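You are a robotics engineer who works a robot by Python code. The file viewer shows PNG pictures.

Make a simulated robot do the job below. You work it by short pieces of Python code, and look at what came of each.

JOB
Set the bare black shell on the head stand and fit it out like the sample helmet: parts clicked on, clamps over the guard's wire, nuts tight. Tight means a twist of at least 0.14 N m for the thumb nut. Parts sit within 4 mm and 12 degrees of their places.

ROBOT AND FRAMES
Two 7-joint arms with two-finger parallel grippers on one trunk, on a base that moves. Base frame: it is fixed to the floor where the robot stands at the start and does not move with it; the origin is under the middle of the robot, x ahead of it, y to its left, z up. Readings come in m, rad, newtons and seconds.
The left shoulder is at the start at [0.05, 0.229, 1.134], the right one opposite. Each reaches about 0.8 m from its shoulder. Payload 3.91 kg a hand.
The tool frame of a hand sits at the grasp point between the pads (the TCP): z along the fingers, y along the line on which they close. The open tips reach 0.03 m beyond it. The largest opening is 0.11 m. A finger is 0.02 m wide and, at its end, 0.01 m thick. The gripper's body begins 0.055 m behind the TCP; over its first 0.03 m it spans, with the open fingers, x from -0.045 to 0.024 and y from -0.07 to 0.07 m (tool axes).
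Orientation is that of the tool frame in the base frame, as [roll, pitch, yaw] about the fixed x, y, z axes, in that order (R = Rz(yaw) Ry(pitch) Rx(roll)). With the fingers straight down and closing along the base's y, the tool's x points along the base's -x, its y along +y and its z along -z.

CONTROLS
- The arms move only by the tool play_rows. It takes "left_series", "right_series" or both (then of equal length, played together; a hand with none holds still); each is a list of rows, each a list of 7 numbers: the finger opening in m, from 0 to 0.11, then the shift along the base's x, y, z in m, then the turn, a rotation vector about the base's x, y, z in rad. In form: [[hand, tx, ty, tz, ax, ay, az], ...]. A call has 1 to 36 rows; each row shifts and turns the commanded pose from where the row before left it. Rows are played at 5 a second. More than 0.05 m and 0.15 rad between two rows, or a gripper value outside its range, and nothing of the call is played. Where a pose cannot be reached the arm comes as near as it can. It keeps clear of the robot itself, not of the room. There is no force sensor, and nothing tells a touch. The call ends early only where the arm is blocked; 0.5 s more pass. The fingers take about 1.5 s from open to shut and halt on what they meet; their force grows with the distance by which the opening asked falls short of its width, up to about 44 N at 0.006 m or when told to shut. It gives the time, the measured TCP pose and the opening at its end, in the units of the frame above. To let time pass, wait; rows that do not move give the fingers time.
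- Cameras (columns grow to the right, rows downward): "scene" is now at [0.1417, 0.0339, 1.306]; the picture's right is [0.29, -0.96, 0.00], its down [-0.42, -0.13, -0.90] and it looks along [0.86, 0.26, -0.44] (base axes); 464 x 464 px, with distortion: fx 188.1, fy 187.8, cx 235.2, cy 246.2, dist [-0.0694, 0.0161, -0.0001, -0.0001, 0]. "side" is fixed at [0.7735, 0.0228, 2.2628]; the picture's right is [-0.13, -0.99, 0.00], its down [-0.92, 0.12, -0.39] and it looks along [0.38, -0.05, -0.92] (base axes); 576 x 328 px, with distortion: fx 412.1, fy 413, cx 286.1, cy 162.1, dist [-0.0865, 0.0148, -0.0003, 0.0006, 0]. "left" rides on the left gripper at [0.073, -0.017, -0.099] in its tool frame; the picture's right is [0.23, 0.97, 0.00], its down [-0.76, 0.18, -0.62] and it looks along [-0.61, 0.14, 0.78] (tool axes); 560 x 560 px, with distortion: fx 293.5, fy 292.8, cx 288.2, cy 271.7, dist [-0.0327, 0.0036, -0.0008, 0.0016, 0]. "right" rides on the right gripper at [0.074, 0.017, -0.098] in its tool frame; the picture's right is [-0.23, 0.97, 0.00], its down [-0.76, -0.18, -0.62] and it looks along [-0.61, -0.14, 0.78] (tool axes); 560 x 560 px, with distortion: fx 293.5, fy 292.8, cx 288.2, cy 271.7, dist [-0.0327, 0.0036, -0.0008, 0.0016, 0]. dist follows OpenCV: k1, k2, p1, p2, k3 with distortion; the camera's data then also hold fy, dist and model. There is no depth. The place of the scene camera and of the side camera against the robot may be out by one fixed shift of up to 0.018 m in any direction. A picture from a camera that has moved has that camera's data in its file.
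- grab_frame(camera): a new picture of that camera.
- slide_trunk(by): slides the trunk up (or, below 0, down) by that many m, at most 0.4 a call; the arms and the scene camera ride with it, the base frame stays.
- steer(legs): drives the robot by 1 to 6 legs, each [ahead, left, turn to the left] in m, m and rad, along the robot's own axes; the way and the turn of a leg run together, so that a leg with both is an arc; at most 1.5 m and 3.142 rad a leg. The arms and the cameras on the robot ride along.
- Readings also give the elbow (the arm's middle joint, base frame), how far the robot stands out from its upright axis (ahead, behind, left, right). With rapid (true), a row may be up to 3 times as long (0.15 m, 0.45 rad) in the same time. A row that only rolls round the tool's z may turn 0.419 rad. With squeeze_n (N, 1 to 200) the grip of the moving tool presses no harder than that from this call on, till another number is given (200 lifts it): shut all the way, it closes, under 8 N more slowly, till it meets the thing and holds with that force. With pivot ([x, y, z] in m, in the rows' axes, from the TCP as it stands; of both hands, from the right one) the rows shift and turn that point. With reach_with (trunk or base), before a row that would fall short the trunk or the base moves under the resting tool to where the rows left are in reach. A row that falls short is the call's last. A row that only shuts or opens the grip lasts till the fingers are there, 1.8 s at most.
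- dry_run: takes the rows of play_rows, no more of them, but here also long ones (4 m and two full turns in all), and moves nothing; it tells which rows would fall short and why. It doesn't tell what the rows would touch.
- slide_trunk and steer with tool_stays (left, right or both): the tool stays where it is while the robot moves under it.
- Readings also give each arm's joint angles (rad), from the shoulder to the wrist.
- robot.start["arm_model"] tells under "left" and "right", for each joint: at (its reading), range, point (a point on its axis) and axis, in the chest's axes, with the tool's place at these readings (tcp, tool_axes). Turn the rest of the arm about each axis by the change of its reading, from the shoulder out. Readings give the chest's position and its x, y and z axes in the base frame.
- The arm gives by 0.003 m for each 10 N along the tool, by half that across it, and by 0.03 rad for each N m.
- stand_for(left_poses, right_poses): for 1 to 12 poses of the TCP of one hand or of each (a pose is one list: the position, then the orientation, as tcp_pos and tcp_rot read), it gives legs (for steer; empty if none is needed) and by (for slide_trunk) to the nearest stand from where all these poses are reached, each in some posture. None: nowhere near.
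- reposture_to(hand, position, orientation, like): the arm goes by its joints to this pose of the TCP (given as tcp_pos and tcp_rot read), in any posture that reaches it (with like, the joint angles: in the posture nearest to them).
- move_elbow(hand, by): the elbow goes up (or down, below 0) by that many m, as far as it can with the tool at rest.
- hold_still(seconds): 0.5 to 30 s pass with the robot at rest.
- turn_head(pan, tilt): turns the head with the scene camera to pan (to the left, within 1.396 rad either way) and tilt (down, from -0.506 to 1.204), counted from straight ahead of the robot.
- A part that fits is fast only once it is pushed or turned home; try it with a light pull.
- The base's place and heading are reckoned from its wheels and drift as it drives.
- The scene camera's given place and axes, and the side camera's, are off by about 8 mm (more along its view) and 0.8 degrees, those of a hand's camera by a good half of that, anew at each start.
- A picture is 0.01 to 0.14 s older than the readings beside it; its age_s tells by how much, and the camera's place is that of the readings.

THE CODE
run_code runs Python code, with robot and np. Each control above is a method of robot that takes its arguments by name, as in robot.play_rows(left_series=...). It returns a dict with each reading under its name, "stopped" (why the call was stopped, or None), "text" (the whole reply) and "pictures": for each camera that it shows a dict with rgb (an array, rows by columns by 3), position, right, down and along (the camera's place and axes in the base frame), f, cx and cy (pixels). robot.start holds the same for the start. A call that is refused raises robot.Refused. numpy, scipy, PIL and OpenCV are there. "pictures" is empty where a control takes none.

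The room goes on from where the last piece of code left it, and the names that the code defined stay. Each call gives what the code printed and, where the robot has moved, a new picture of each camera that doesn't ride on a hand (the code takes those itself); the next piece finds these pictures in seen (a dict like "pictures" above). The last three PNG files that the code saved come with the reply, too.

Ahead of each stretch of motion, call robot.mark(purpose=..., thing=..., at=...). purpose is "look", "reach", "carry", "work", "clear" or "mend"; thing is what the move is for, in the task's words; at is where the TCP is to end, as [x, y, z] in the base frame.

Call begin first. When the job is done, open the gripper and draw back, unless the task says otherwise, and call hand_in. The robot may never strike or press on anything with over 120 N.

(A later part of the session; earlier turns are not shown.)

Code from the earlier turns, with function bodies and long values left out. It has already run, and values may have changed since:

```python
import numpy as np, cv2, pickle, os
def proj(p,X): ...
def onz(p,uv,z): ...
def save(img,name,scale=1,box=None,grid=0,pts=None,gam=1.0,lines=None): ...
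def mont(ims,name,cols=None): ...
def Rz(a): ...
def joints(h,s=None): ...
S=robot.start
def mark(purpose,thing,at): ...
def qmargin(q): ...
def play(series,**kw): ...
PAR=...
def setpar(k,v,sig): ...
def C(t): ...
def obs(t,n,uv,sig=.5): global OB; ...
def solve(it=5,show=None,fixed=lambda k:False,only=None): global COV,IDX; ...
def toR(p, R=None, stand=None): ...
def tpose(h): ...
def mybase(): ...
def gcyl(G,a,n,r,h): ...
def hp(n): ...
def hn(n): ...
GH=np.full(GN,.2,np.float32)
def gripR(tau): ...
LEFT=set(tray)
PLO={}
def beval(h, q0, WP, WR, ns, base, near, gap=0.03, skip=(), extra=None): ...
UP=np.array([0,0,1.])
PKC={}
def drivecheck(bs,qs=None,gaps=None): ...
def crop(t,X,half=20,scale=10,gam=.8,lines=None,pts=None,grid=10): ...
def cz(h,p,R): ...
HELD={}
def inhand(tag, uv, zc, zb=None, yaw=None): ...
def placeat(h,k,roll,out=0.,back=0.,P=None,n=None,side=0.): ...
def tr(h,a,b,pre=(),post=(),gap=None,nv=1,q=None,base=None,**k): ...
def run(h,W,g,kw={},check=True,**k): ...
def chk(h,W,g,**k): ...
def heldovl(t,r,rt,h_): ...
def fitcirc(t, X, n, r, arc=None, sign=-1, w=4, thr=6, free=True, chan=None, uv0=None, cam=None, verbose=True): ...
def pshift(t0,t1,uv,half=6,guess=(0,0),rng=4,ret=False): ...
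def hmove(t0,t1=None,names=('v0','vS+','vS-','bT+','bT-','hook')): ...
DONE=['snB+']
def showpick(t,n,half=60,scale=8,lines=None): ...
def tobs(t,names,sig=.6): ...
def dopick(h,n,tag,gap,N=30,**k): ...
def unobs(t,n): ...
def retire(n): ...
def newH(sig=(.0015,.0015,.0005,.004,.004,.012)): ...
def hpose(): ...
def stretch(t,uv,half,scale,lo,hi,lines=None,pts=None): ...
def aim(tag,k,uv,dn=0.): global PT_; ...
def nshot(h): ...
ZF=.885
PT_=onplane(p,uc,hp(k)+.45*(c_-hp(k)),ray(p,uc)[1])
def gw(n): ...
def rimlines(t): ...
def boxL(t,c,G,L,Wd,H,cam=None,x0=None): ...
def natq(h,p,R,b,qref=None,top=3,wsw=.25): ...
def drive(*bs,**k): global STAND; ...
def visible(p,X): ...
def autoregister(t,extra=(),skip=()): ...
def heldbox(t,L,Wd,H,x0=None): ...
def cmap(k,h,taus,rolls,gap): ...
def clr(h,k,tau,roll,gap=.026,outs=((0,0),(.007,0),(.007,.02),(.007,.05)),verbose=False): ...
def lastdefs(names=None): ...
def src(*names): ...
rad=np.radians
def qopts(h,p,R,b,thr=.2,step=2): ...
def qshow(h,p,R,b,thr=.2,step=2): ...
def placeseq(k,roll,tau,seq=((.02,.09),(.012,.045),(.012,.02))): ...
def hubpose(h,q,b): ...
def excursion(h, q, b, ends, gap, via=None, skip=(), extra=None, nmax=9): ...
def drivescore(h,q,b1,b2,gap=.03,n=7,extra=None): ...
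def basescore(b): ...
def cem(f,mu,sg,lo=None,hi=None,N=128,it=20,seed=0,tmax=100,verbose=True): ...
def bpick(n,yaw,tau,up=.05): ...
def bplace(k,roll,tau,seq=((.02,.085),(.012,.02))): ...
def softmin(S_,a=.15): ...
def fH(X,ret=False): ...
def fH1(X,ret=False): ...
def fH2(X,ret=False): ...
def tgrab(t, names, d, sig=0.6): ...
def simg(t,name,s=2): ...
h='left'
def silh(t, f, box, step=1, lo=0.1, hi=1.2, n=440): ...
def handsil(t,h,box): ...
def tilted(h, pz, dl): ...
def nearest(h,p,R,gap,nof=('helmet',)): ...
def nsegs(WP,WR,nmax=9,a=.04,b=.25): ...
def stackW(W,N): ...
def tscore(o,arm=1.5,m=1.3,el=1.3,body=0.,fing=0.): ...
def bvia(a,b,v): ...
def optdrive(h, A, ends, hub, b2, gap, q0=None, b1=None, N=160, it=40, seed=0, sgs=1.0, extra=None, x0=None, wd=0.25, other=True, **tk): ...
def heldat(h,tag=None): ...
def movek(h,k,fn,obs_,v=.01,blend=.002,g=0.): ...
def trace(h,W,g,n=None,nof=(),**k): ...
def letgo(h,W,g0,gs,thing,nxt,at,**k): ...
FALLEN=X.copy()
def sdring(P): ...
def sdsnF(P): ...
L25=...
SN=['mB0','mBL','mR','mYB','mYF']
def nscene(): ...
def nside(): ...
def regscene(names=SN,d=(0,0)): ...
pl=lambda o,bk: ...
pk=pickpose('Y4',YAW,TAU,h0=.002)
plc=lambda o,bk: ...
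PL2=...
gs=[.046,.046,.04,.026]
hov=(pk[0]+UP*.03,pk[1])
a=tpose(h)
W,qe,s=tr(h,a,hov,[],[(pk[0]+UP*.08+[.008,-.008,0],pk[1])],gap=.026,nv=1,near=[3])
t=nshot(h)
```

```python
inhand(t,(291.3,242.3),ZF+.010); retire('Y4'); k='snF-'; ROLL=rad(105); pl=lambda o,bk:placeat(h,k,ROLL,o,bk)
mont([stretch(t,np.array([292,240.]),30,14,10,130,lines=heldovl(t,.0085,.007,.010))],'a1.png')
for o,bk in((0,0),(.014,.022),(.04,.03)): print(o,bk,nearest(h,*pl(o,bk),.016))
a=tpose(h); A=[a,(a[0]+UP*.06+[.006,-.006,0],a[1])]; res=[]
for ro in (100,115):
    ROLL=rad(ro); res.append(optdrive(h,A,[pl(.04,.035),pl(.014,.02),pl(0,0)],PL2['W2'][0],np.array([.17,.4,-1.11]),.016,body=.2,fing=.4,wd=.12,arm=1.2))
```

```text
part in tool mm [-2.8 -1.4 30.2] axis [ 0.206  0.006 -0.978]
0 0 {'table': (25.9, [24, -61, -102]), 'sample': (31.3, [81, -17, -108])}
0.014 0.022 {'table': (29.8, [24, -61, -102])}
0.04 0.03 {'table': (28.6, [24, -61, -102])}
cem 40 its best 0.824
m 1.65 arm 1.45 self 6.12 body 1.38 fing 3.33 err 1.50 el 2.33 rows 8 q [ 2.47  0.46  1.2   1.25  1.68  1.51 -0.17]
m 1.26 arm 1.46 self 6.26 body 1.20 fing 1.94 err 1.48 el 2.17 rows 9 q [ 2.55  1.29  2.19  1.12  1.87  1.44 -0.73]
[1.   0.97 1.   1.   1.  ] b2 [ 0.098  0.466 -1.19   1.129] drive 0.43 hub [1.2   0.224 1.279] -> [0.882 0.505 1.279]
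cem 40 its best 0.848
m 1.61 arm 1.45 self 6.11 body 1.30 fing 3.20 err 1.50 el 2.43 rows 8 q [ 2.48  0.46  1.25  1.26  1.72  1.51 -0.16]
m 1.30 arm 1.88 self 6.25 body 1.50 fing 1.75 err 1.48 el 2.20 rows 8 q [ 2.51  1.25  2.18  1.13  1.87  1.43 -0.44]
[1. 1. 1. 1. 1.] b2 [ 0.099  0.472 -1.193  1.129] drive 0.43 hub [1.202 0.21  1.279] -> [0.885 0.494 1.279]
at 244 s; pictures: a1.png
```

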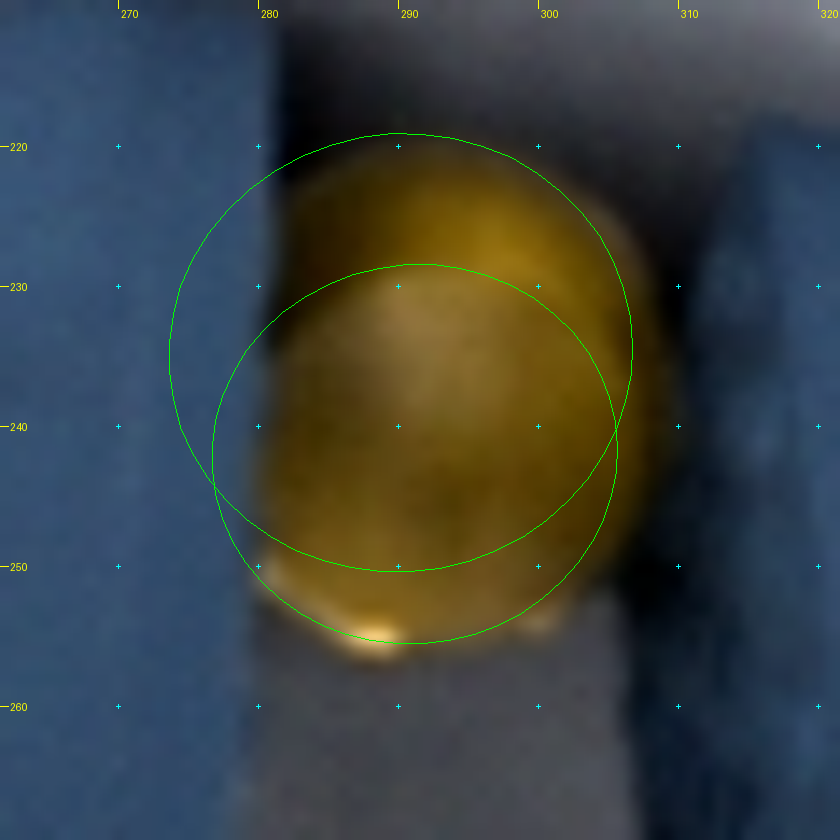

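```python
inhand(t,(293.6,242.6),ZF+.0114,zb=ZF+.0014); print(HELD[h][0]); ROLL=rad(112); PL=res[1]
r=chk(h,PL['W1'],.016); mark('carry','yellow cap',toR(pl(0,0)[0])); run(h,PL['W1'],0.); drivecheck([PL['b2']]); drive(PL['b2']); ts=regscene(); t=nshot(h); print(t,S['left_finger_gap'])
mont([save(C(t),None,1.7,gam=.8,pts=[proj(C(t),hp(k_)) for k_ in('ear-','bS-','vS-','bT-','snF-')]+[proj(C(t),PAR['p',n]) for n in LEFT],lines=heldovl(t,.0085,.007,.010)),crop(ts,PAR['p','mR']+[0,0,.03],48,10,pts=[proj(C(ts),PAR['p',n]) for n in SN]+[proj(C(ts),FALLEN)])],'a1.png')
```

```text
part in tool mm [-2.  -0.4 28.9] axis [ 0.206  0.006 -0.978]
[-0.002  -0.0004  0.0289]
left 10 rows margin 0.48 (j1) err 0.000 0.00 clear 0.034 self 0.090 hand 0.025 helmet row 0 q [ 2.48  0.46  1.25  1.26  1.72  1.51 -0.16]
left at [1.2051 0.2318 1.2786] meas-cmd mm [ 1.8  1.  -0. ] deg [ 0.13 -0.09  0.01] gap 0.0155 q [ 2.48  0.44  1.26  1.28  1.72  1.5  -0.16] elb [0.85 0.15 1.35] cz 1.1291
wheel-leg 0.404  edge 0.096 | left hand 0.049 helmet arm 0.130 end [0.88 0.49 1.28] | right hand 0.155 sample arm 0.138 end [ 0.19 -0.04  1.19]
legs [[-0.39  -0.185 -0.01 ]] base [ 0.0939  0.4675 -1.1815  1.1314] stand 12 t 248.9
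sc31
mB0 [-0.2 -0.4] mBL [-0.5 -0.3] mR [-1.5 -0.7] mYB [-2.3 -2. ] mYF [-0.4  0.3] sc31 5 rms 1.00 worst mYB [1.3 1.3] | nuis [ 0.   0.1 -0. ] [-0.03  0.01 -0.02]
base [ 0.0875  0.4629 -1.1821  1.1314] sd [6.  7.8 8.7]
l51 0.0155
at 249 s; pictures: scene, side, a1.png
```

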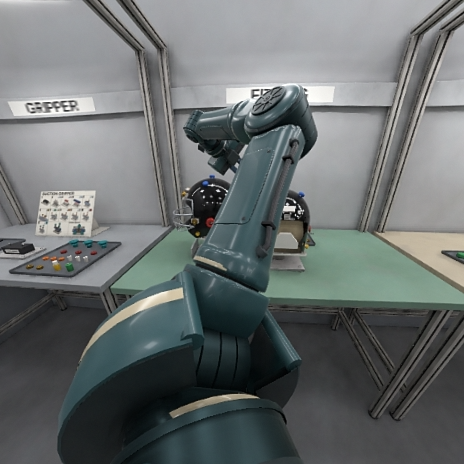

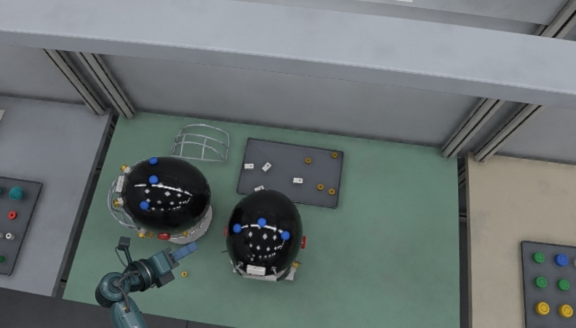

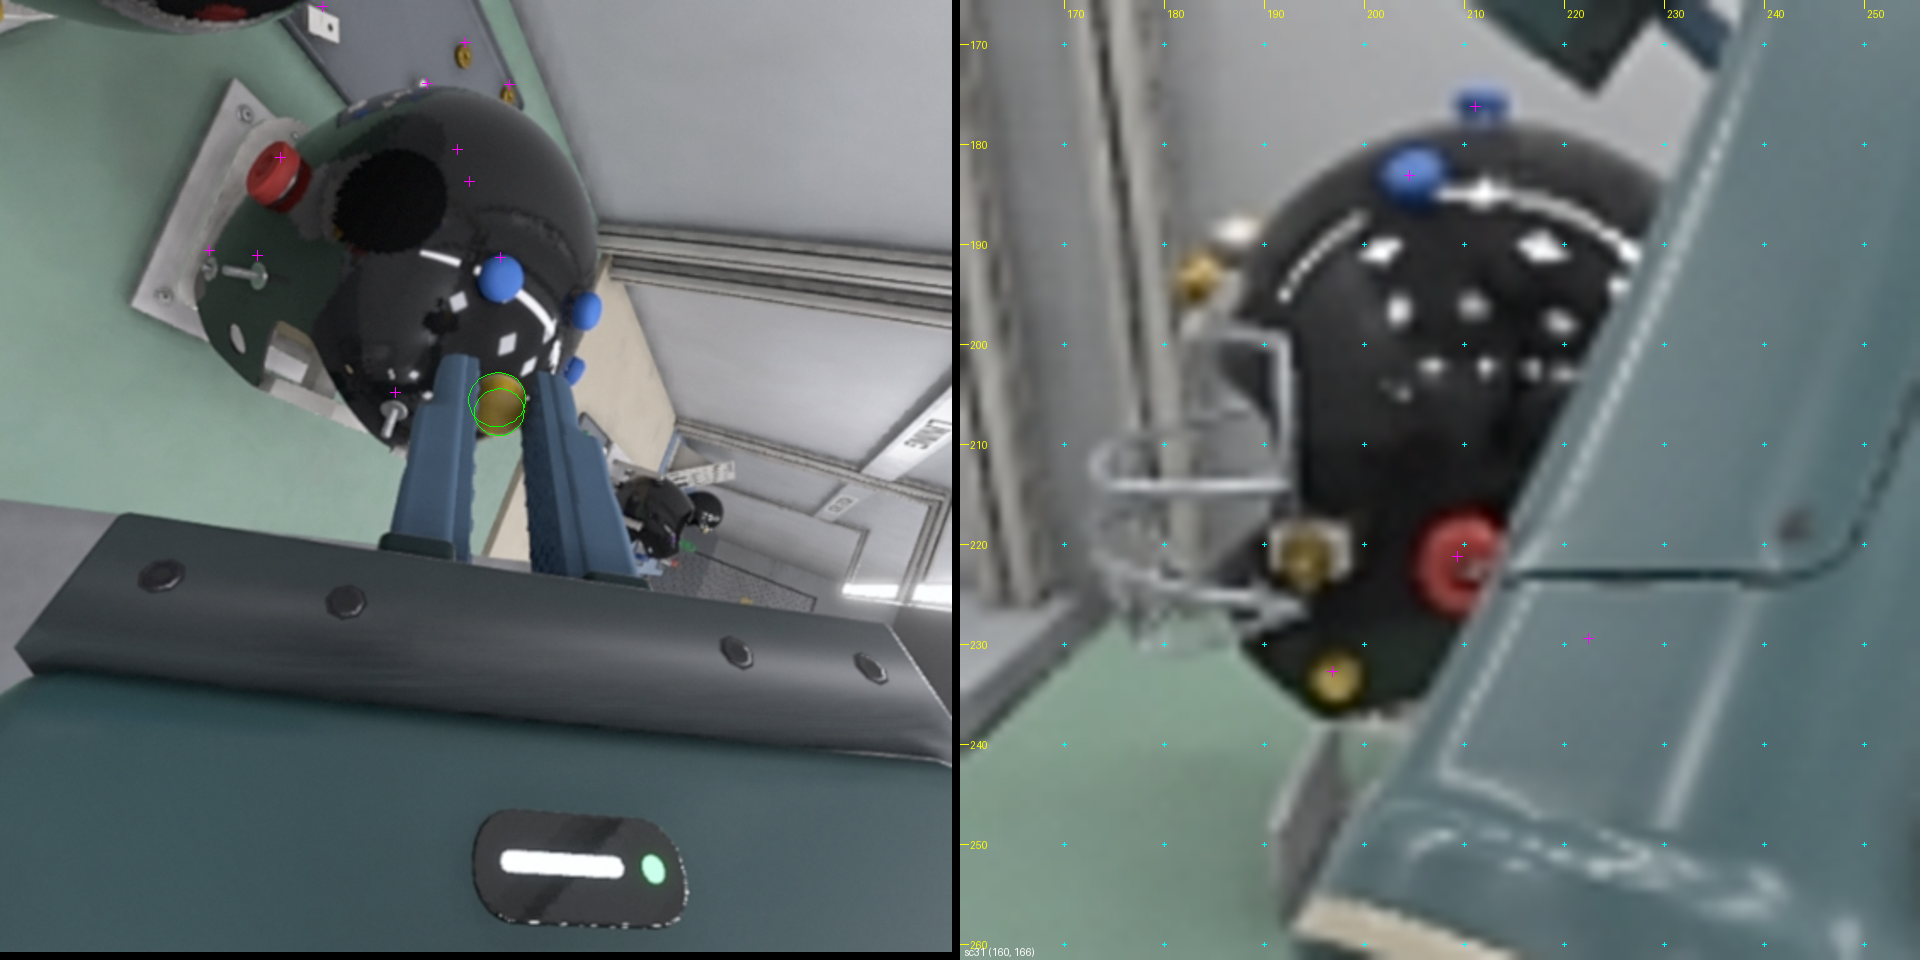

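```python
unobs(ts,'mYB'); unobs(ts,'mR'); v_=PAR['obj','H'].copy(); newH(); v_[:2]+=[-.001,.0018]; setpar(('obj','H'),v_,(.0015,.0015,.0005,.004,.004,.012))
tgrab(t,['C3','N2'],np.array([0,9]));p=C(t)
ks=['bS-','bSt-','snF-','bT-','bTt-']
mont([crop(t,np.array([138.,160]),24,19,gam=.6,pts=[proj(p,hp(k_)) for k_ in ks]),crop(t,np.array([231.,246]),24,19,gam=.7,pts=[proj(p,hp(k_)) for k_ in ks])],'a1.png')
```

```text
C3 [ 0.8 10.3] N2 [-1.3  7.9] l51 2 rms 0.48 worst N2 [ 0.6 -0. ] | nuis [ 0.   0.  -0.1] [0.01 0.02 0.02]
base [ 0.0974  0.466  -1.1792  1.1314] sd [3.  5.4 5.2]
at 249 s; pictures: a1.png
```

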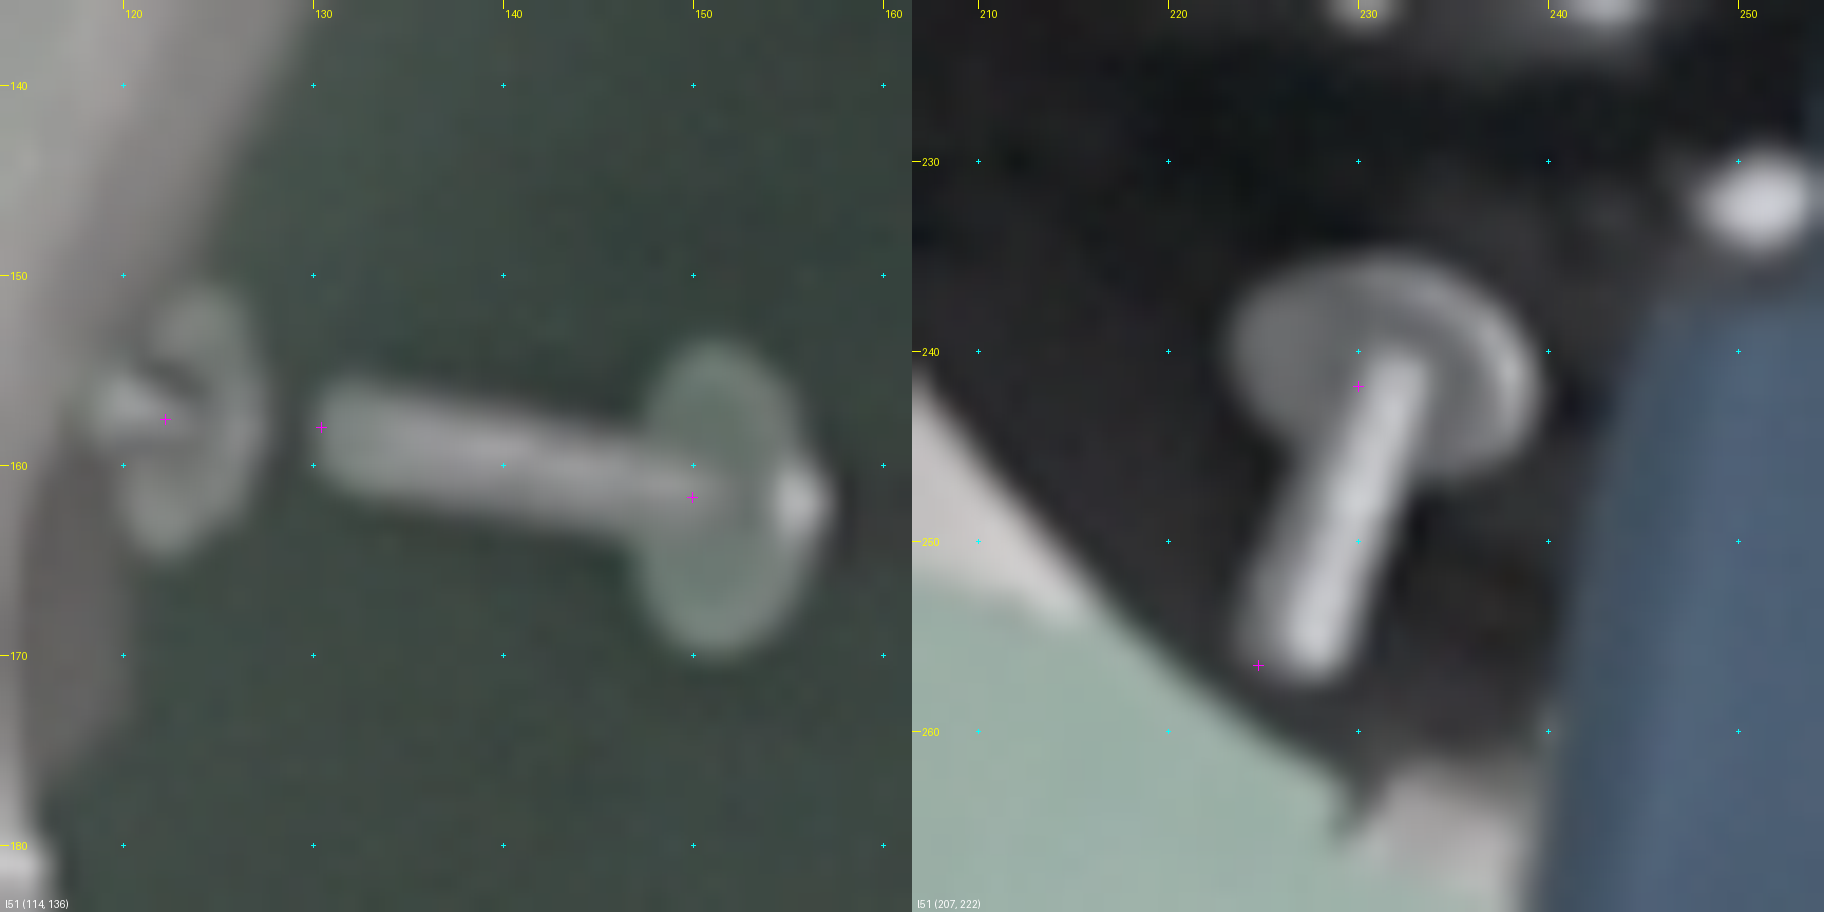

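```python
for n,uv in (('bS-',(150.7,161.8)),('bSt-',(131.8,158.4)),('snF-',(123.1,158.)),('bT-',(230.6,241.3)),('bTt-',(226.3,255.6))): obs(t,'H:'+n,uv,.5)
solve(3,show=(t,)); hpose(); print(mybase())
a=tpose(h); W,qe,s=tr(h,a,pl(.018,.016),[],[pl(.045,.03)],gap=.016,nv=1,near=[3]); r=chk(h,W,.016); trace(h,W,.016)
```

```text
l51 7 rms 0.34 worst N2 [ 0.5 -0.1] | nuis [ 0.2  0.1 -0.4] [0.03 0.04 0.04]
H [0.9952 0.3273 1.0747] [  0.19   0.02 179.45]
[ 0.0966  0.4674 -1.1801  1.1314]
1.00 m 1.27 arm 1.92 self 6.13 body 1.29 fing 1.70 err 1.49 el 2.46 rows 8 q [ 2.5   1.21  2.11  1.23  1.93  1.52 -0.54]
left 9 rows margin 0.39 (j6) err 0.000 0.00 clear 0.048 self 0.090 hand 0.014 helmet row 8 q [ 2.5   1.21  2.11  1.23  1.93  1.52 -0.54]
0 [0.88  0.494 1.255] {}
1 [0.881 0.493 1.213] {}
2 [0.881 0.492 1.17 ] {}
3 [0.881 0.491 1.128] {}
4 [0.881 0.49  1.086] {'sample': (28.3, [81, -17, -108])}
5 [0.882 0.489 1.043] {'sample': (31.8, [81, -17, -108]), 'helmet': (29.8, [10, 8, 30])}
6 [0.882 0.488 1.001] {'helmet': (27.3, [10, 19, 30])}
7 [0.894 0.475 0.981] {'helmet': (25.2, [10, -19, 30]), 'table': (32.3, [81, -17, -108])}
8 [0.903 0.465 0.981] {'table': (31.5, [81, -17, -108]), 'helmet': (16.0, [10, -19, 30])}
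at 249 s; pictures: none, as the robot has not moved
```

```python
run(h,W,0.); t=nshot(h); print(t); p=C(t); uv,L_=fitcirc(t,hp(k),hn(k),.008,w=5,thr=3)
mont([save(p,None,1.7,gam=.6,pts=[proj(p,hp(k_)) for k_ in ks]),crop(t,np.array([290,215.]),50,9,gam=.5,pts=[proj(p,hp(k))],lines=[L_]+heldovl(t,.0085,.007,.010))],'a1.png')
```

```text
left at [0.8999 0.4817 0.981 ] meas-cmd mm [ 0.6 -0.7  0.4] deg [ 0.08 -0.08 -0.15] gap 0.0155 q [ 2.49  1.2   2.13  1.23  1.93  1.51 -0.53] elb [0.62 0.58 1.2 ] cz 1.1314
l52
l52 shift [0.2 0.8] r 8.2 n 72 med 0.20
at 252 s; pictures: scene, side, a1.png
```

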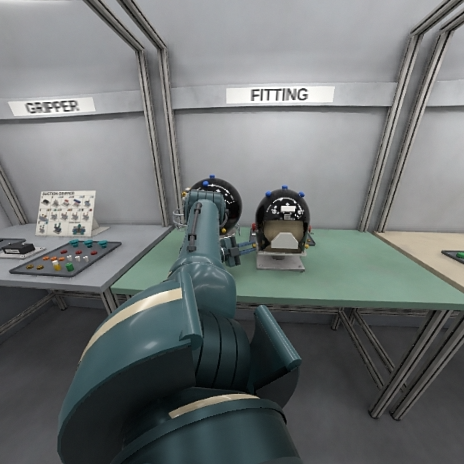

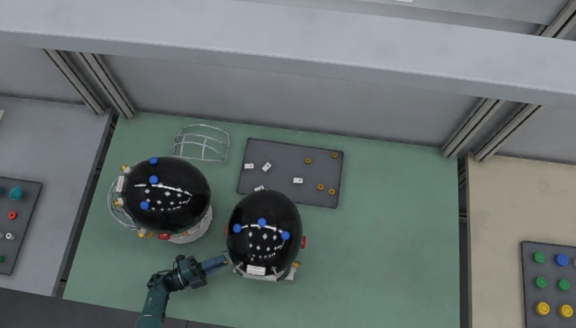

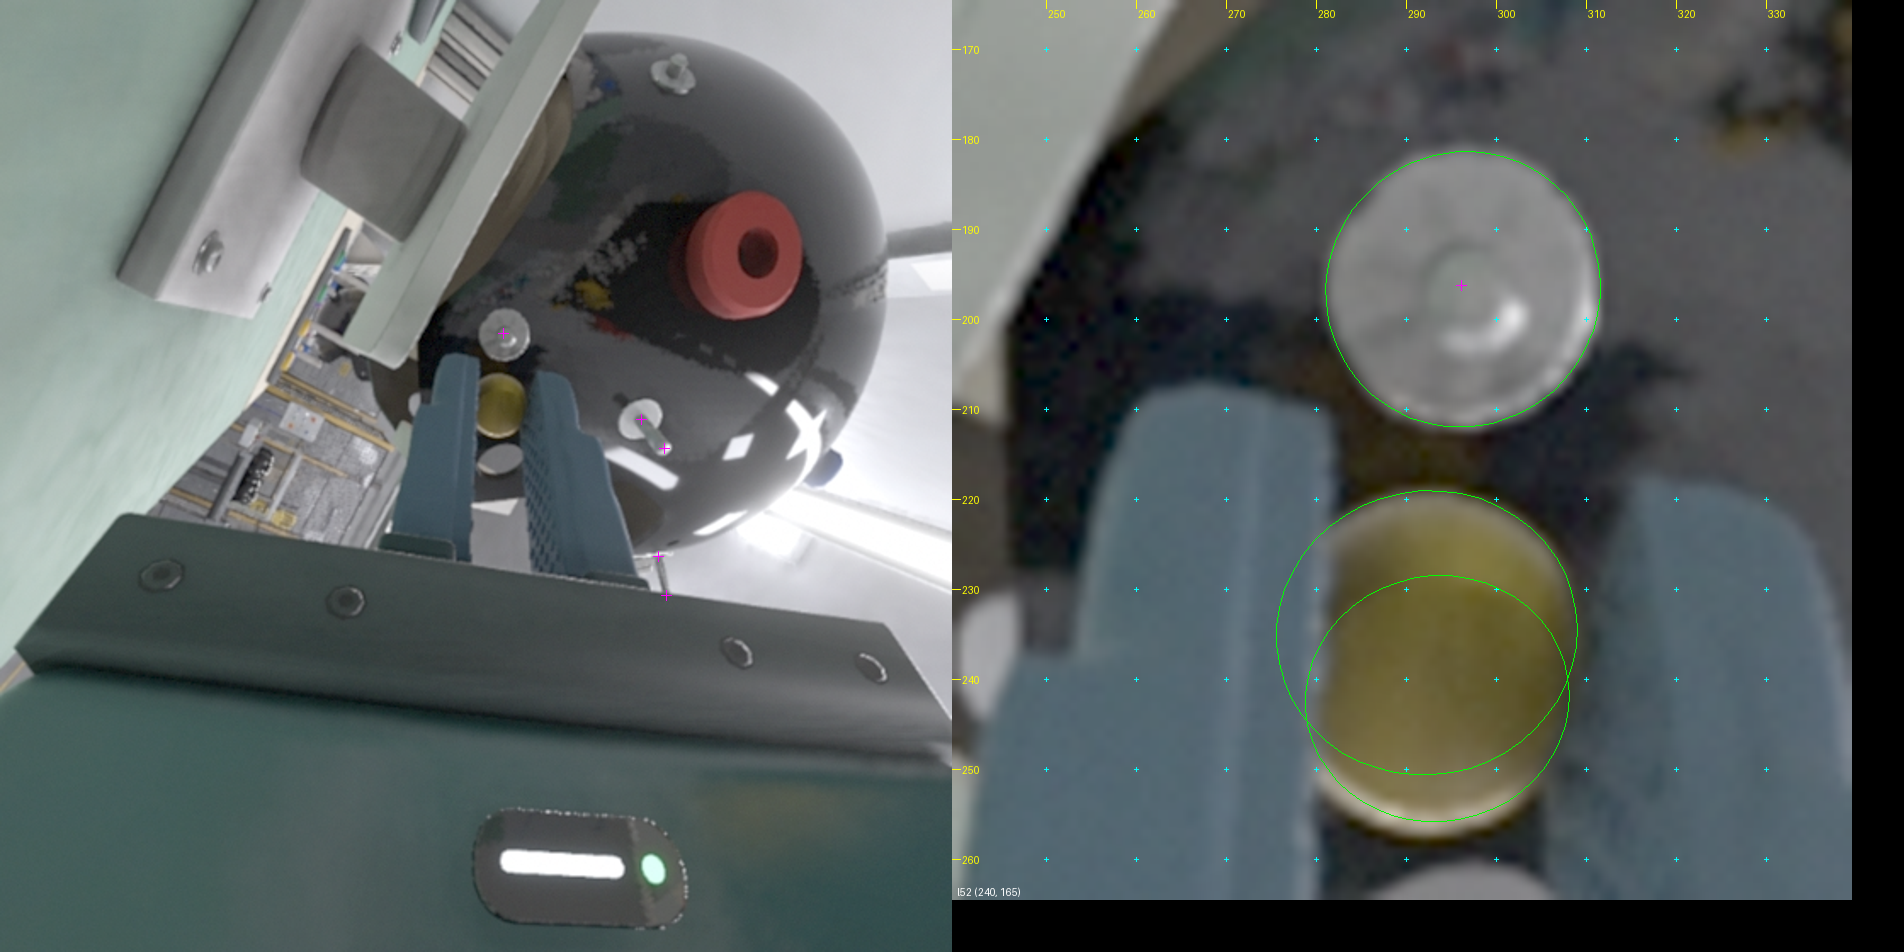

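```python
uvS,_=fitcirc(t,hp('bS-'),hn('bS-'),.008,arc=[(-20,250)],w=4,thr=3); uvB,_=fitcirc(t,hp('snB-'),hn('snB-'),.008,arc=[(120,400)],w=4,thr=3)
obs(t,'H:snF-',uv,.4); obs(t,'H:bS-',uvS,.5); obs(t,'H:snB-',uvB,.6); solve(2,show=(t,)); aim(t,k,uv); pl=lambda o,bk:placeat(h,k,ROLL,o,bk-.0003,P=PT_)
mark('work','yellow cap',toR(pl(0,0)[0])); movek(h,k,pl,[(.010,0),(.004,0),(-.012,0)],v=.009); t1=nshot(h); hmove('sd15')
movek(h,k,pl,[(.0065,0)],v=.008); t2=nshot(h); hmove('sd15'); print(t1,t2)
mont([crop(tt,np.array([345,230.]),85,5.6,gam=.6,lines=heldovl(tt,.0085,.007,.010),pts=[proj(C(tt),hp('bS-'))]) for tt in(t1,t2)],'a1.png')
```

```text
l52 shift [-1.  -0.1] r 8.0 n 56 med 0.21
l52 shift [-0.   1.4] r 7.7 n 60 med 0.36
l52 3 rms 0.25 worst H:bS- [0.3 0.3] | nuis [-0.1 -0.1 -0.5] [-0.  0. -0.]
offset cmd-true mm [-0.5  0.2 -0.4] deg [-0.13  0.13  0.15]
aim vs model mm [-0.  -0.   0.1]
left at [0.9212 0.4692 0.9765] meas-cmd mm [-1.9 10.8 -1.6] deg [0.08 0.06 0.5 ] gap 0.0155 q [ 2.45  1.25  2.26  1.13  1.88  1.41 -0.5 ] elb [0.62 0.58 1.19] cz 1.1302
  part vs aim (fwd,side,out) mm [ 2.3 -0.5 -1. ] tilt 0.5
shell moved mm:  v0(1.5,-3.1) vS+(0.8,-3.5) vS-(3.4,-2.5)? bT+(-0.0,1.2) bT-(4.3,0.3) hook(12.1,-9.1)?
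left at [0.9179 0.4736 0.9765] meas-cmd mm [ 0.9 -2.1  0.7] deg [ 0.6  -0.11 -0.35] gap 0.0161 q [ 2.46  1.24  2.22  1.13  1.89  1.44 -0.5 ] elb [0.62 0.58 1.19] cz 1.1305
  part vs aim (fwd,side,out) mm [ 0.2 -0.1  4.2] tilt 0.7
shell moved mm:  v0(-0.5,0.2) vS+(-1.3,0.1) vS-(0.1,0.3) bT+(-1.7,2.8) bT-(0.9,2.3) hook(11.6,-5.5)?
l53 l54
at 254 s; pictures: scene, side, a1.png
```

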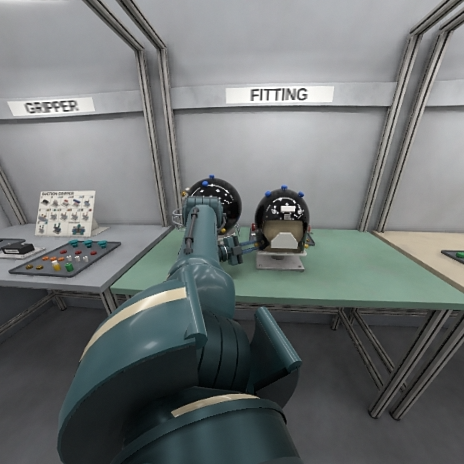

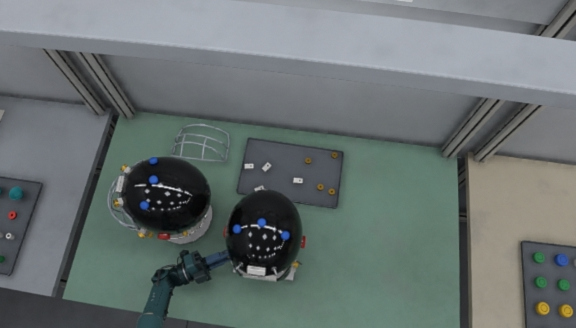

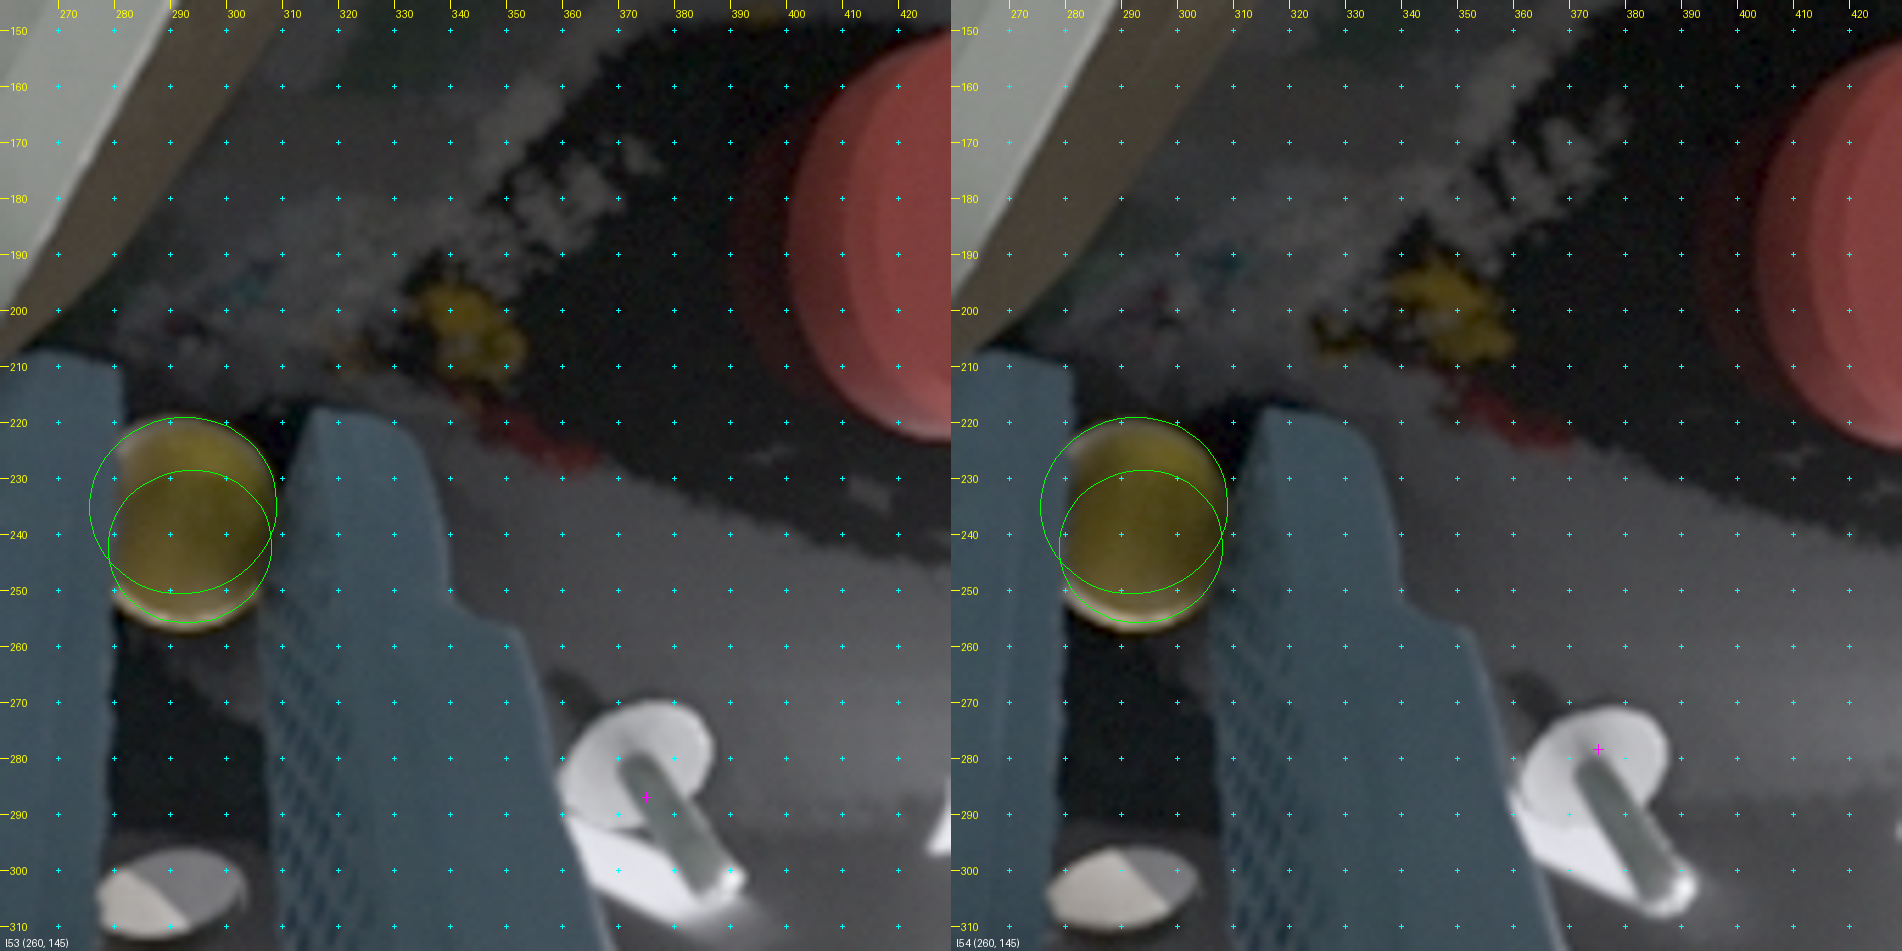

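```python
mark('clear','yellow cap',toR(pl(.05,.02)[0])); play({h:[[.028,0,0,0,0,0,0]]},squeeze_n=200); t3=nshot(h); hmove('sd15')
print('cap',pshift(t2,t3,(293,238),10,rng=10,ret=True),'hole',pshift(t2,t3,(291,303),10,rng=10,ret=True))
mont([crop(tt,np.array([300,255.]),60,7.8,gam=.6) for tt in(t2,t3)],'a1.png')
```

```text
shell moved mm:  v0(-0.3,0.3) vS+(-1.2,0.1) vS-(0.3,0.3) bT+(-2.0,3.4) bT-(0.4,3.4) hook(11.7,-6.9)?
cap (array([-2.1886,  2.8513]), 0.518656849861145) hole (array([-4.4106, -2.8481]), 0.9908351898193359)
at 255 s; pictures: scene, side, a1.png
```

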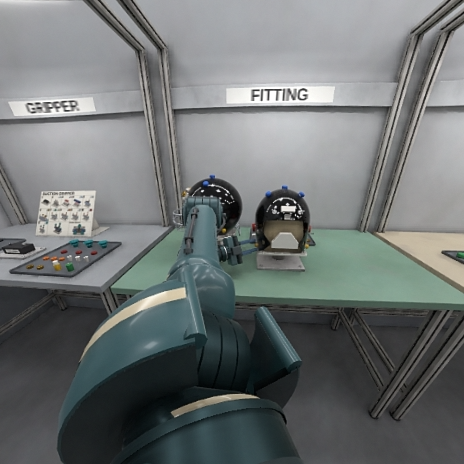

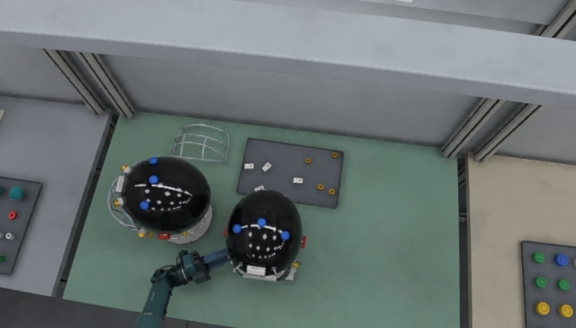

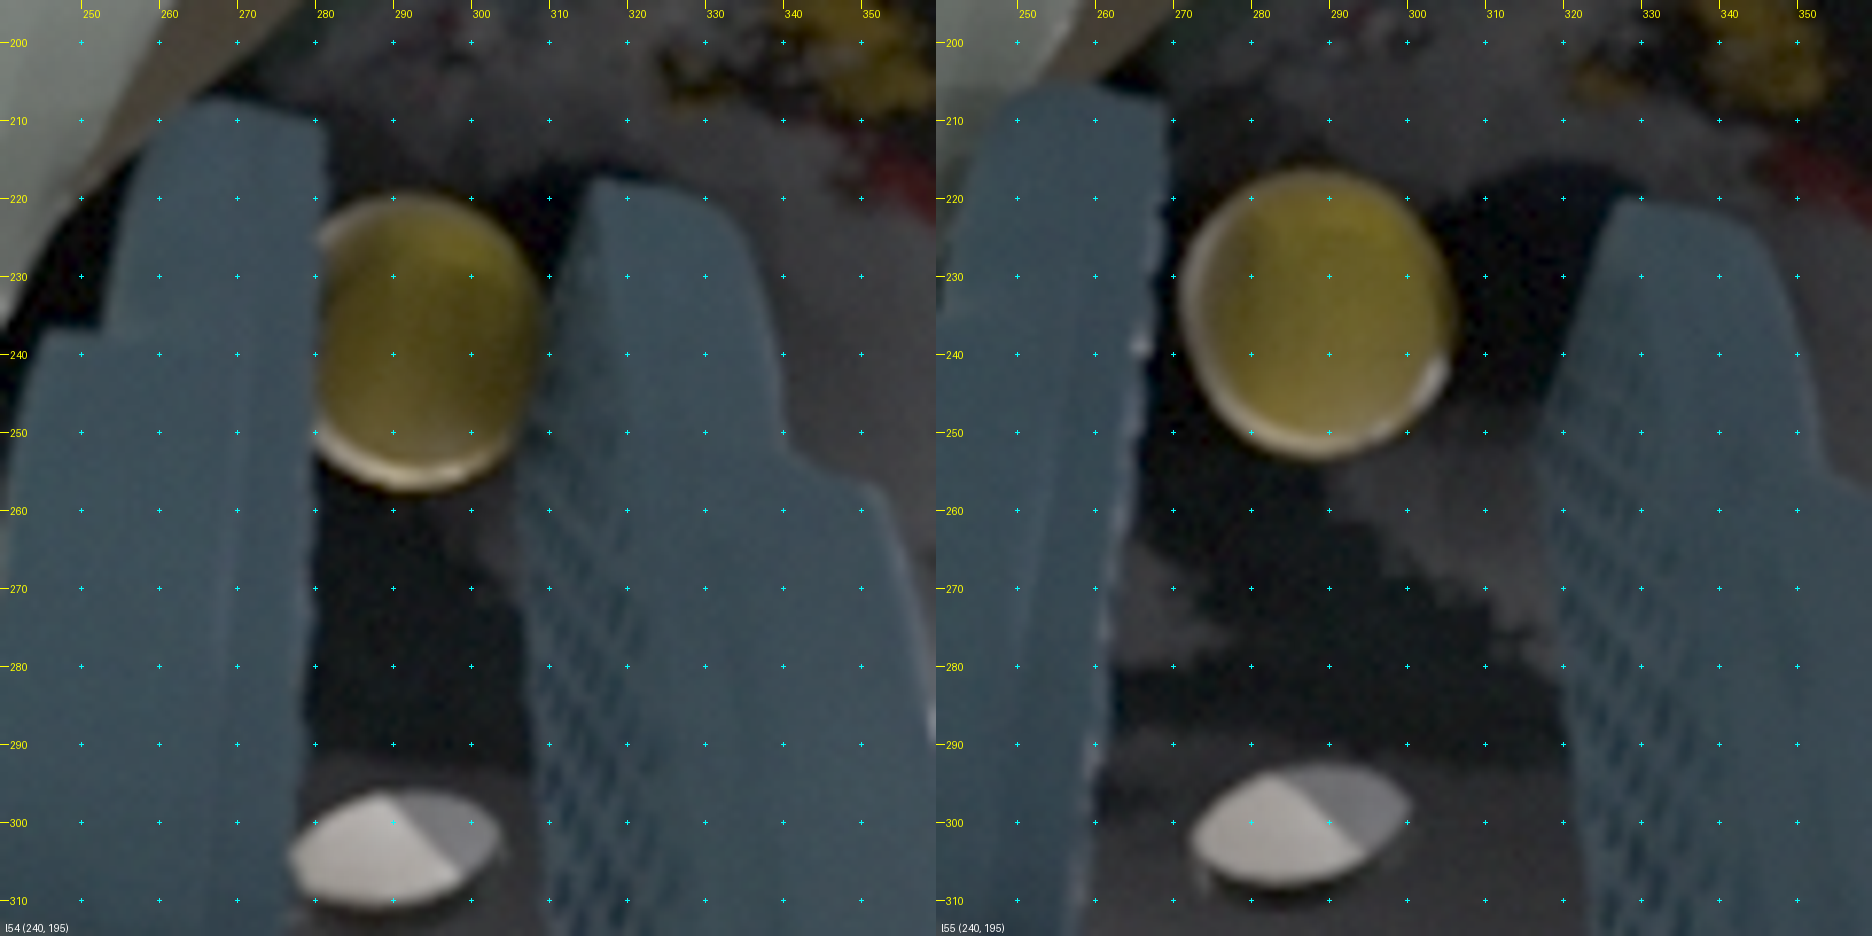

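```python
DONE.append('snF-'); gcyl(GH,hp('snF-'),hn('snF-'),.0085,.013); PLO.clear(); PKC.clear(); ZB=.879
L25+='''
def capgrip(X,yaw,tau,c):
    R=Rz(yaw)@gripR(tau); return np.array(X)-R@np.array(c),R
def seqsim(h,W,gap=.026,q0=None,base=None,show=True,nof=('helmet','table')):
    q=joints(h) if q0 is None else q0; base=mybase() if base is None else base; out=[]
    for i,(a,b) in enumerate(zip(W[:-1],W[1:])):
        WP,WR=stackW([a,b],1); s,o=beval(h,q,WP,WR,nsegs(WP,WR,14,.03,.15),base,[0,1],gap); q=o['Q'][0,-1]; c={}
        for p,R in zip(o['P'][0],o['R'][0]):
            for k_,v in nearest(h,p,R,gap,nof).items(): c[k_]=min(c.get(k_,(99,)),v)
        m=qmargin(o['Q'][0]).min(); out.append((m,o['T']['arm'][0]*.025,o['T']['err'][0],c))
        if show: print(i+1,'m %.2f arm %.3f self %.2f err %.1f'%(m,o['T']['arm'][0]*.025,o['T']['self'][0],o['T']['err'][0]),q.round(2),c)
    return out,q
'''
open('lib25.py','w').write(L25); exec(L25)
print(onz(C('sd26'),(184.1,273.7),ZB+.007),[onz(C('sd26'),uv,ZB).round(3) for uv in((100,301.5),(200,313),(280,322.5))])
mont([crop('sd26',np.array([190.,290]),36,13)],'a1.png')
XF=np.r_[onz(C('sd26'),(184.1,273.7),ZB+.007)[:2],ZB+.005]; XE=np.array([.80,.53,ZB+.0082]); c1=np.array([-.0045,0,.0265]); c2=np.array([-.003,0,.0255]); up=lambda pz,d:(pz[0]+UP*d,pz[1])
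def flipseq(y1,y2):
    g1=capgrip(XF,y1,0.,c1); s1=capgrip(XE,y2,rad(81),c1); g2=capgrip(XE,y2,rad(-8),c2); s2=capgrip(XE,y2,rad(73),c2)
    return [tpose(h),cz(h,*pl(.04,.005)),up(g1,.04),g1,up(g1,.02),up(s1,.012),s1,up(g2,.01),g2,up(s2,.01),s2]
for y1,y2 in((-60,-10),(-80,-20)): print(y1,y2); seqsim(h,flipseq(rad(y1),rad(y2)))
```

```text
[0.8656 0.5838 0.886 ] [array([0.737, 0.843, 0.879]), array([0.752, 0.508, 0.879]), array([0.759, 0.249, 0.879])]
-60 -10
1 m 0.42 arm 0.041 self 9.05 err 1.5 [ 2.48  1.24  2.09  1.19  1.94  1.55 -0.51] {'table': (21.3, [81, -17, -108]), 'sample': (34.4, [81, -17, -108])}
2 m 0.27 arm -0.012 self 7.76 err 1.5 [ 1.94  0.79  1.73  1.07  1.13  1.34 -1.66] {'table': (29.4, [24, -61, -55]), 'sample': (-32.2, [81, -17, -108])}
3 m 0.70 arm 0.033 self 7.82 err 1.5 [ 1.87  0.82  1.83  1.07  1.15  1.27 -1.66] {'sample': (22.4, [0, -61, -102])}
Traceback (most recent call last):
  File "code258", line 22, in <module>
    for y1,y2 in((-60,-10),(-80,-20)): print(y1,y2); seqsim(h,flipseq(rad(y1),rad(y2)))
                                                     ~~~~~~^^^^^^^^^^^^^^^^^^^^^^^^^^^^
ValueError: zero-size array to reduction operation maximum which has no identity
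at 255 s; pictures: a1.png
```

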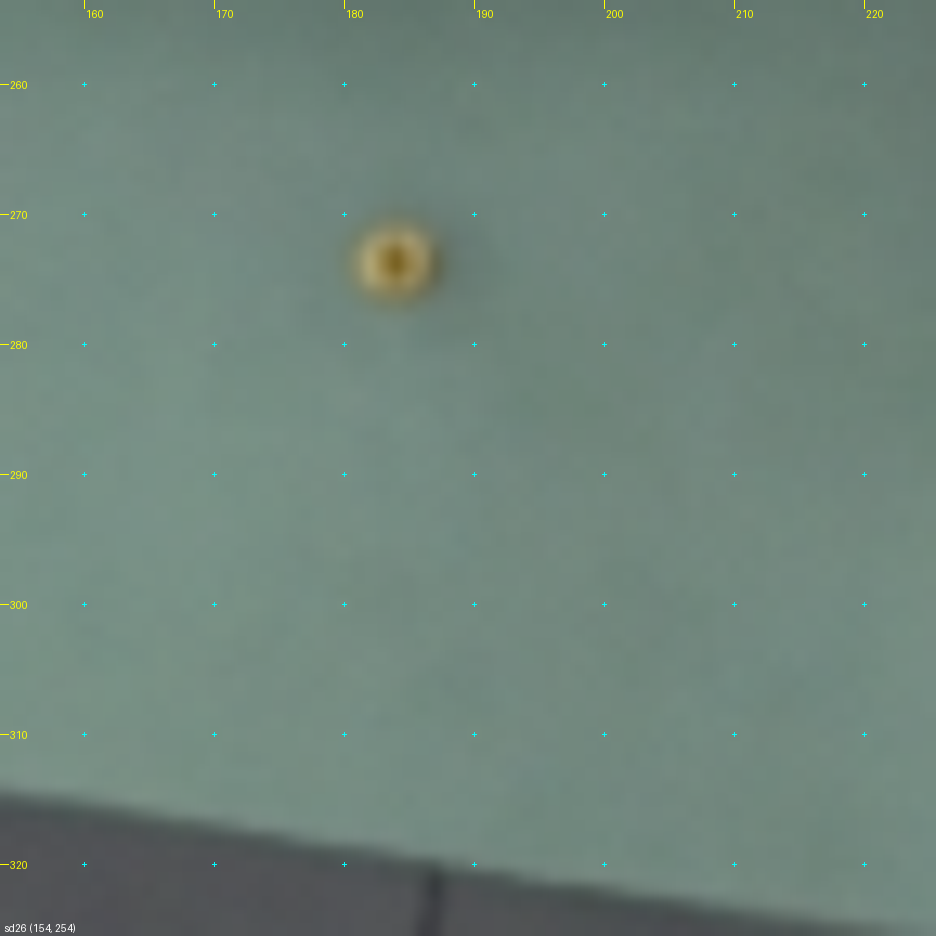

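```python
L25=L25.replace("np.percentile(ln,70,axis=0)),1,nmax).astype(int)\ndef stackW","np.percentile(ln,70,axis=0)),2,nmax).astype(int)\ndef stackW"); open('lib25.py','w').write(L25); exec(L25)
print([onz(C('sd26'),uv,ZB).round(3) for uv in((156,315.2),(187,319.8),(220,324.8))])
for y in (-75,-60,-45,-30,-15): print(y,nearest(h,*capgrip(XF,rad(y),0,c1),.026,('table',)),nearest(h,*up(capgrip(XF,rad(y),0,c1),.04),.026,('table',)))
def flipseq(y1,y2):
    g1=capgrip(XF,y1,0.,c1); s1=capgrip(XE,y2,rad(81),c1); g2=capgrip(XE,y2,rad(-8),c2); s2=capgrip(XE,y2,rad(73),c2)
    return [up(g1,.04),g1,up(g1,.02),up(s1,.012),s1,up(g2,.01),g2,up(s2,.01),s2]
for y1,y2 in((-45,-15),(-45,0)):
    print(y1,y2); Wf=flipseq(rad(y1),rad(y2)); W,qe,s=tr(h,tpose(h),Wf[0],[cz(h,*pl(.035,.005))],[],gap=.028,nv=1,N=128,it=5); seqsim(h,Wf,q0=qe)
```

```text
[array([0.724, 0.648, 0.879]), array([0.725, 0.545, 0.879]), array([0.725, 0.438, 0.879])]
-75 {'sample': (30.1, [24, -61, -102])} {'sample': (15.5, [0, -61, -102])}
-60 {'sample': (28.8, [24, -61, -78])} {'sample': (14.1, [24, -61, -102])}
-45 {'sample': (18.9, [81, -17, -108])} {'sample': (10.6, [24, -61, -102])}
-30 {'sample': (-1.3, [81, -17, -108])} {'sample': (3.8, [81, -17, -108])}
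-15 {'sample': (-12.2, [81, -17, -108])} {'sample': (-9.2, [81, -17, -108])}
-45 -15
1.00 m 1.48 arm 1.67 self 7.78 body 1.06 fing 1.76 err 1.50 el 2.04 rows 17 q [ 1.87  0.79  1.69  1.07  1.22  1.39 -1.41]
1 m 0.65 arm 0.032 self 7.82 err 1.5 [ 1.79  0.81  1.79  1.06  1.24  1.32 -1.42] {'sample': (16.2, [24, -61, -102])}
2 m 0.65 arm 0.035 self 7.82 err 1.5 [ 1.83  0.8   1.74  1.07  1.23  1.36 -1.42] {'sample': (16.2, [24, -61, -102])}
3 m 0.06 arm 0.064 self 7.11 err 1.5 [ 2.29  0.99  2.19  2.11  2.8   1.65 -2.91] {'sample': (36.5, [24, -61, -102]), 'table': (15.3, [-24, -61, -55])}
4 m 0.06 arm 0.110 self 8.39 err 1.5 [ 2.27  1.03  2.23  2.08  2.8   1.65 -2.94] {'table': (7.1, [-24, -61, -55])}
5 m 0.08 arm 0.091 self 6.71 err 0.7 [ 2.11  0.64  1.94  1.33  0.8   1.17 -0.74] {'table': (13.6, [-24, -61, -55])}
6 m 0.60 arm 0.089 self 7.13 err 1.5 [ 2.09  0.66  1.96  1.32  0.81  1.15 -0.74] {}
7 m 0.10 arm 0.114 self 6.77 err 0.7 [ 2.41  0.92  2.09  2.14  2.75  1.45 -2.9 ] {'table': (20.5, [-34, -42, -57])}
8 m 0.08 arm 0.114 self 8.15 err 1.5 [ 2.39  0.96  2.12  2.12  2.75  1.46 -2.92] {'table': (13.3, [-24, -61, -55])}
-45 0
1.00 m 1.48 arm 1.67 self 7.78 body 1.06 fing 1.76 err 1.50 el 2.04 rows 17 q [ 1.87  0.79  1.69  1.07  1.22  1.39 -1.41]
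1 m 0.65 arm 0.032 self 7.82 err 1.5 [ 1.79  0.81  1.79  1.06  1.24  1.32 -1.42] {'sample': (16.2, [24, -61, -102])}
2 m 0.65 arm 0.035 self 7.82 err 1.5 [ 1.83  0.8   1.74  1.07  1.23  1.36 -1.42] {'sample': (16.2, [24, -61, -102])}
3 m 0.00 arm 0.064 self 6.79 err -5.2 [ 2.64  1.06  2.    2.14  2.8   1.55 -3.  ] {'sample': (35.9, [24, -61, -102]), 'table': (23.3, [-45, -22, -57])}
4 m 0.00 arm 0.117 self 8.64 err -5.4 [ 2.6   1.1   2.04  2.11  2.8   1.56 -3.  ] {'table': (25.6, [-24, -61, -55])}
5 m 0.00 arm 0.088 self 7.21 err -4.6 [ 2.88  0.96  2.19  1.32  2.85 -1.02 -2.99] {'table': (27.2, [-24, -61, -55])}
6 m 0.01 arm 0.086 self 8.27 err 1.5 [ 2.86  0.98  2.2   1.32  2.85 -1.   -2.99] {}
7 m 0.02 arm 0.114 self 6.05 err -13.6 [ 2.01  0.43  2.2   2.21  2.84  1.15 -2.25] {'table': (32.5, [-34, 42, -57])}
8 m 0.00 arm 0.121 self 7.68 err -5.6 [ 2.62  1.    2.05  2.16  2.84  1.39 -3.  ] {'table': (27.7, [-24, -61, -55])}
at 255 s; pictures: none, as the robot has not moved
```

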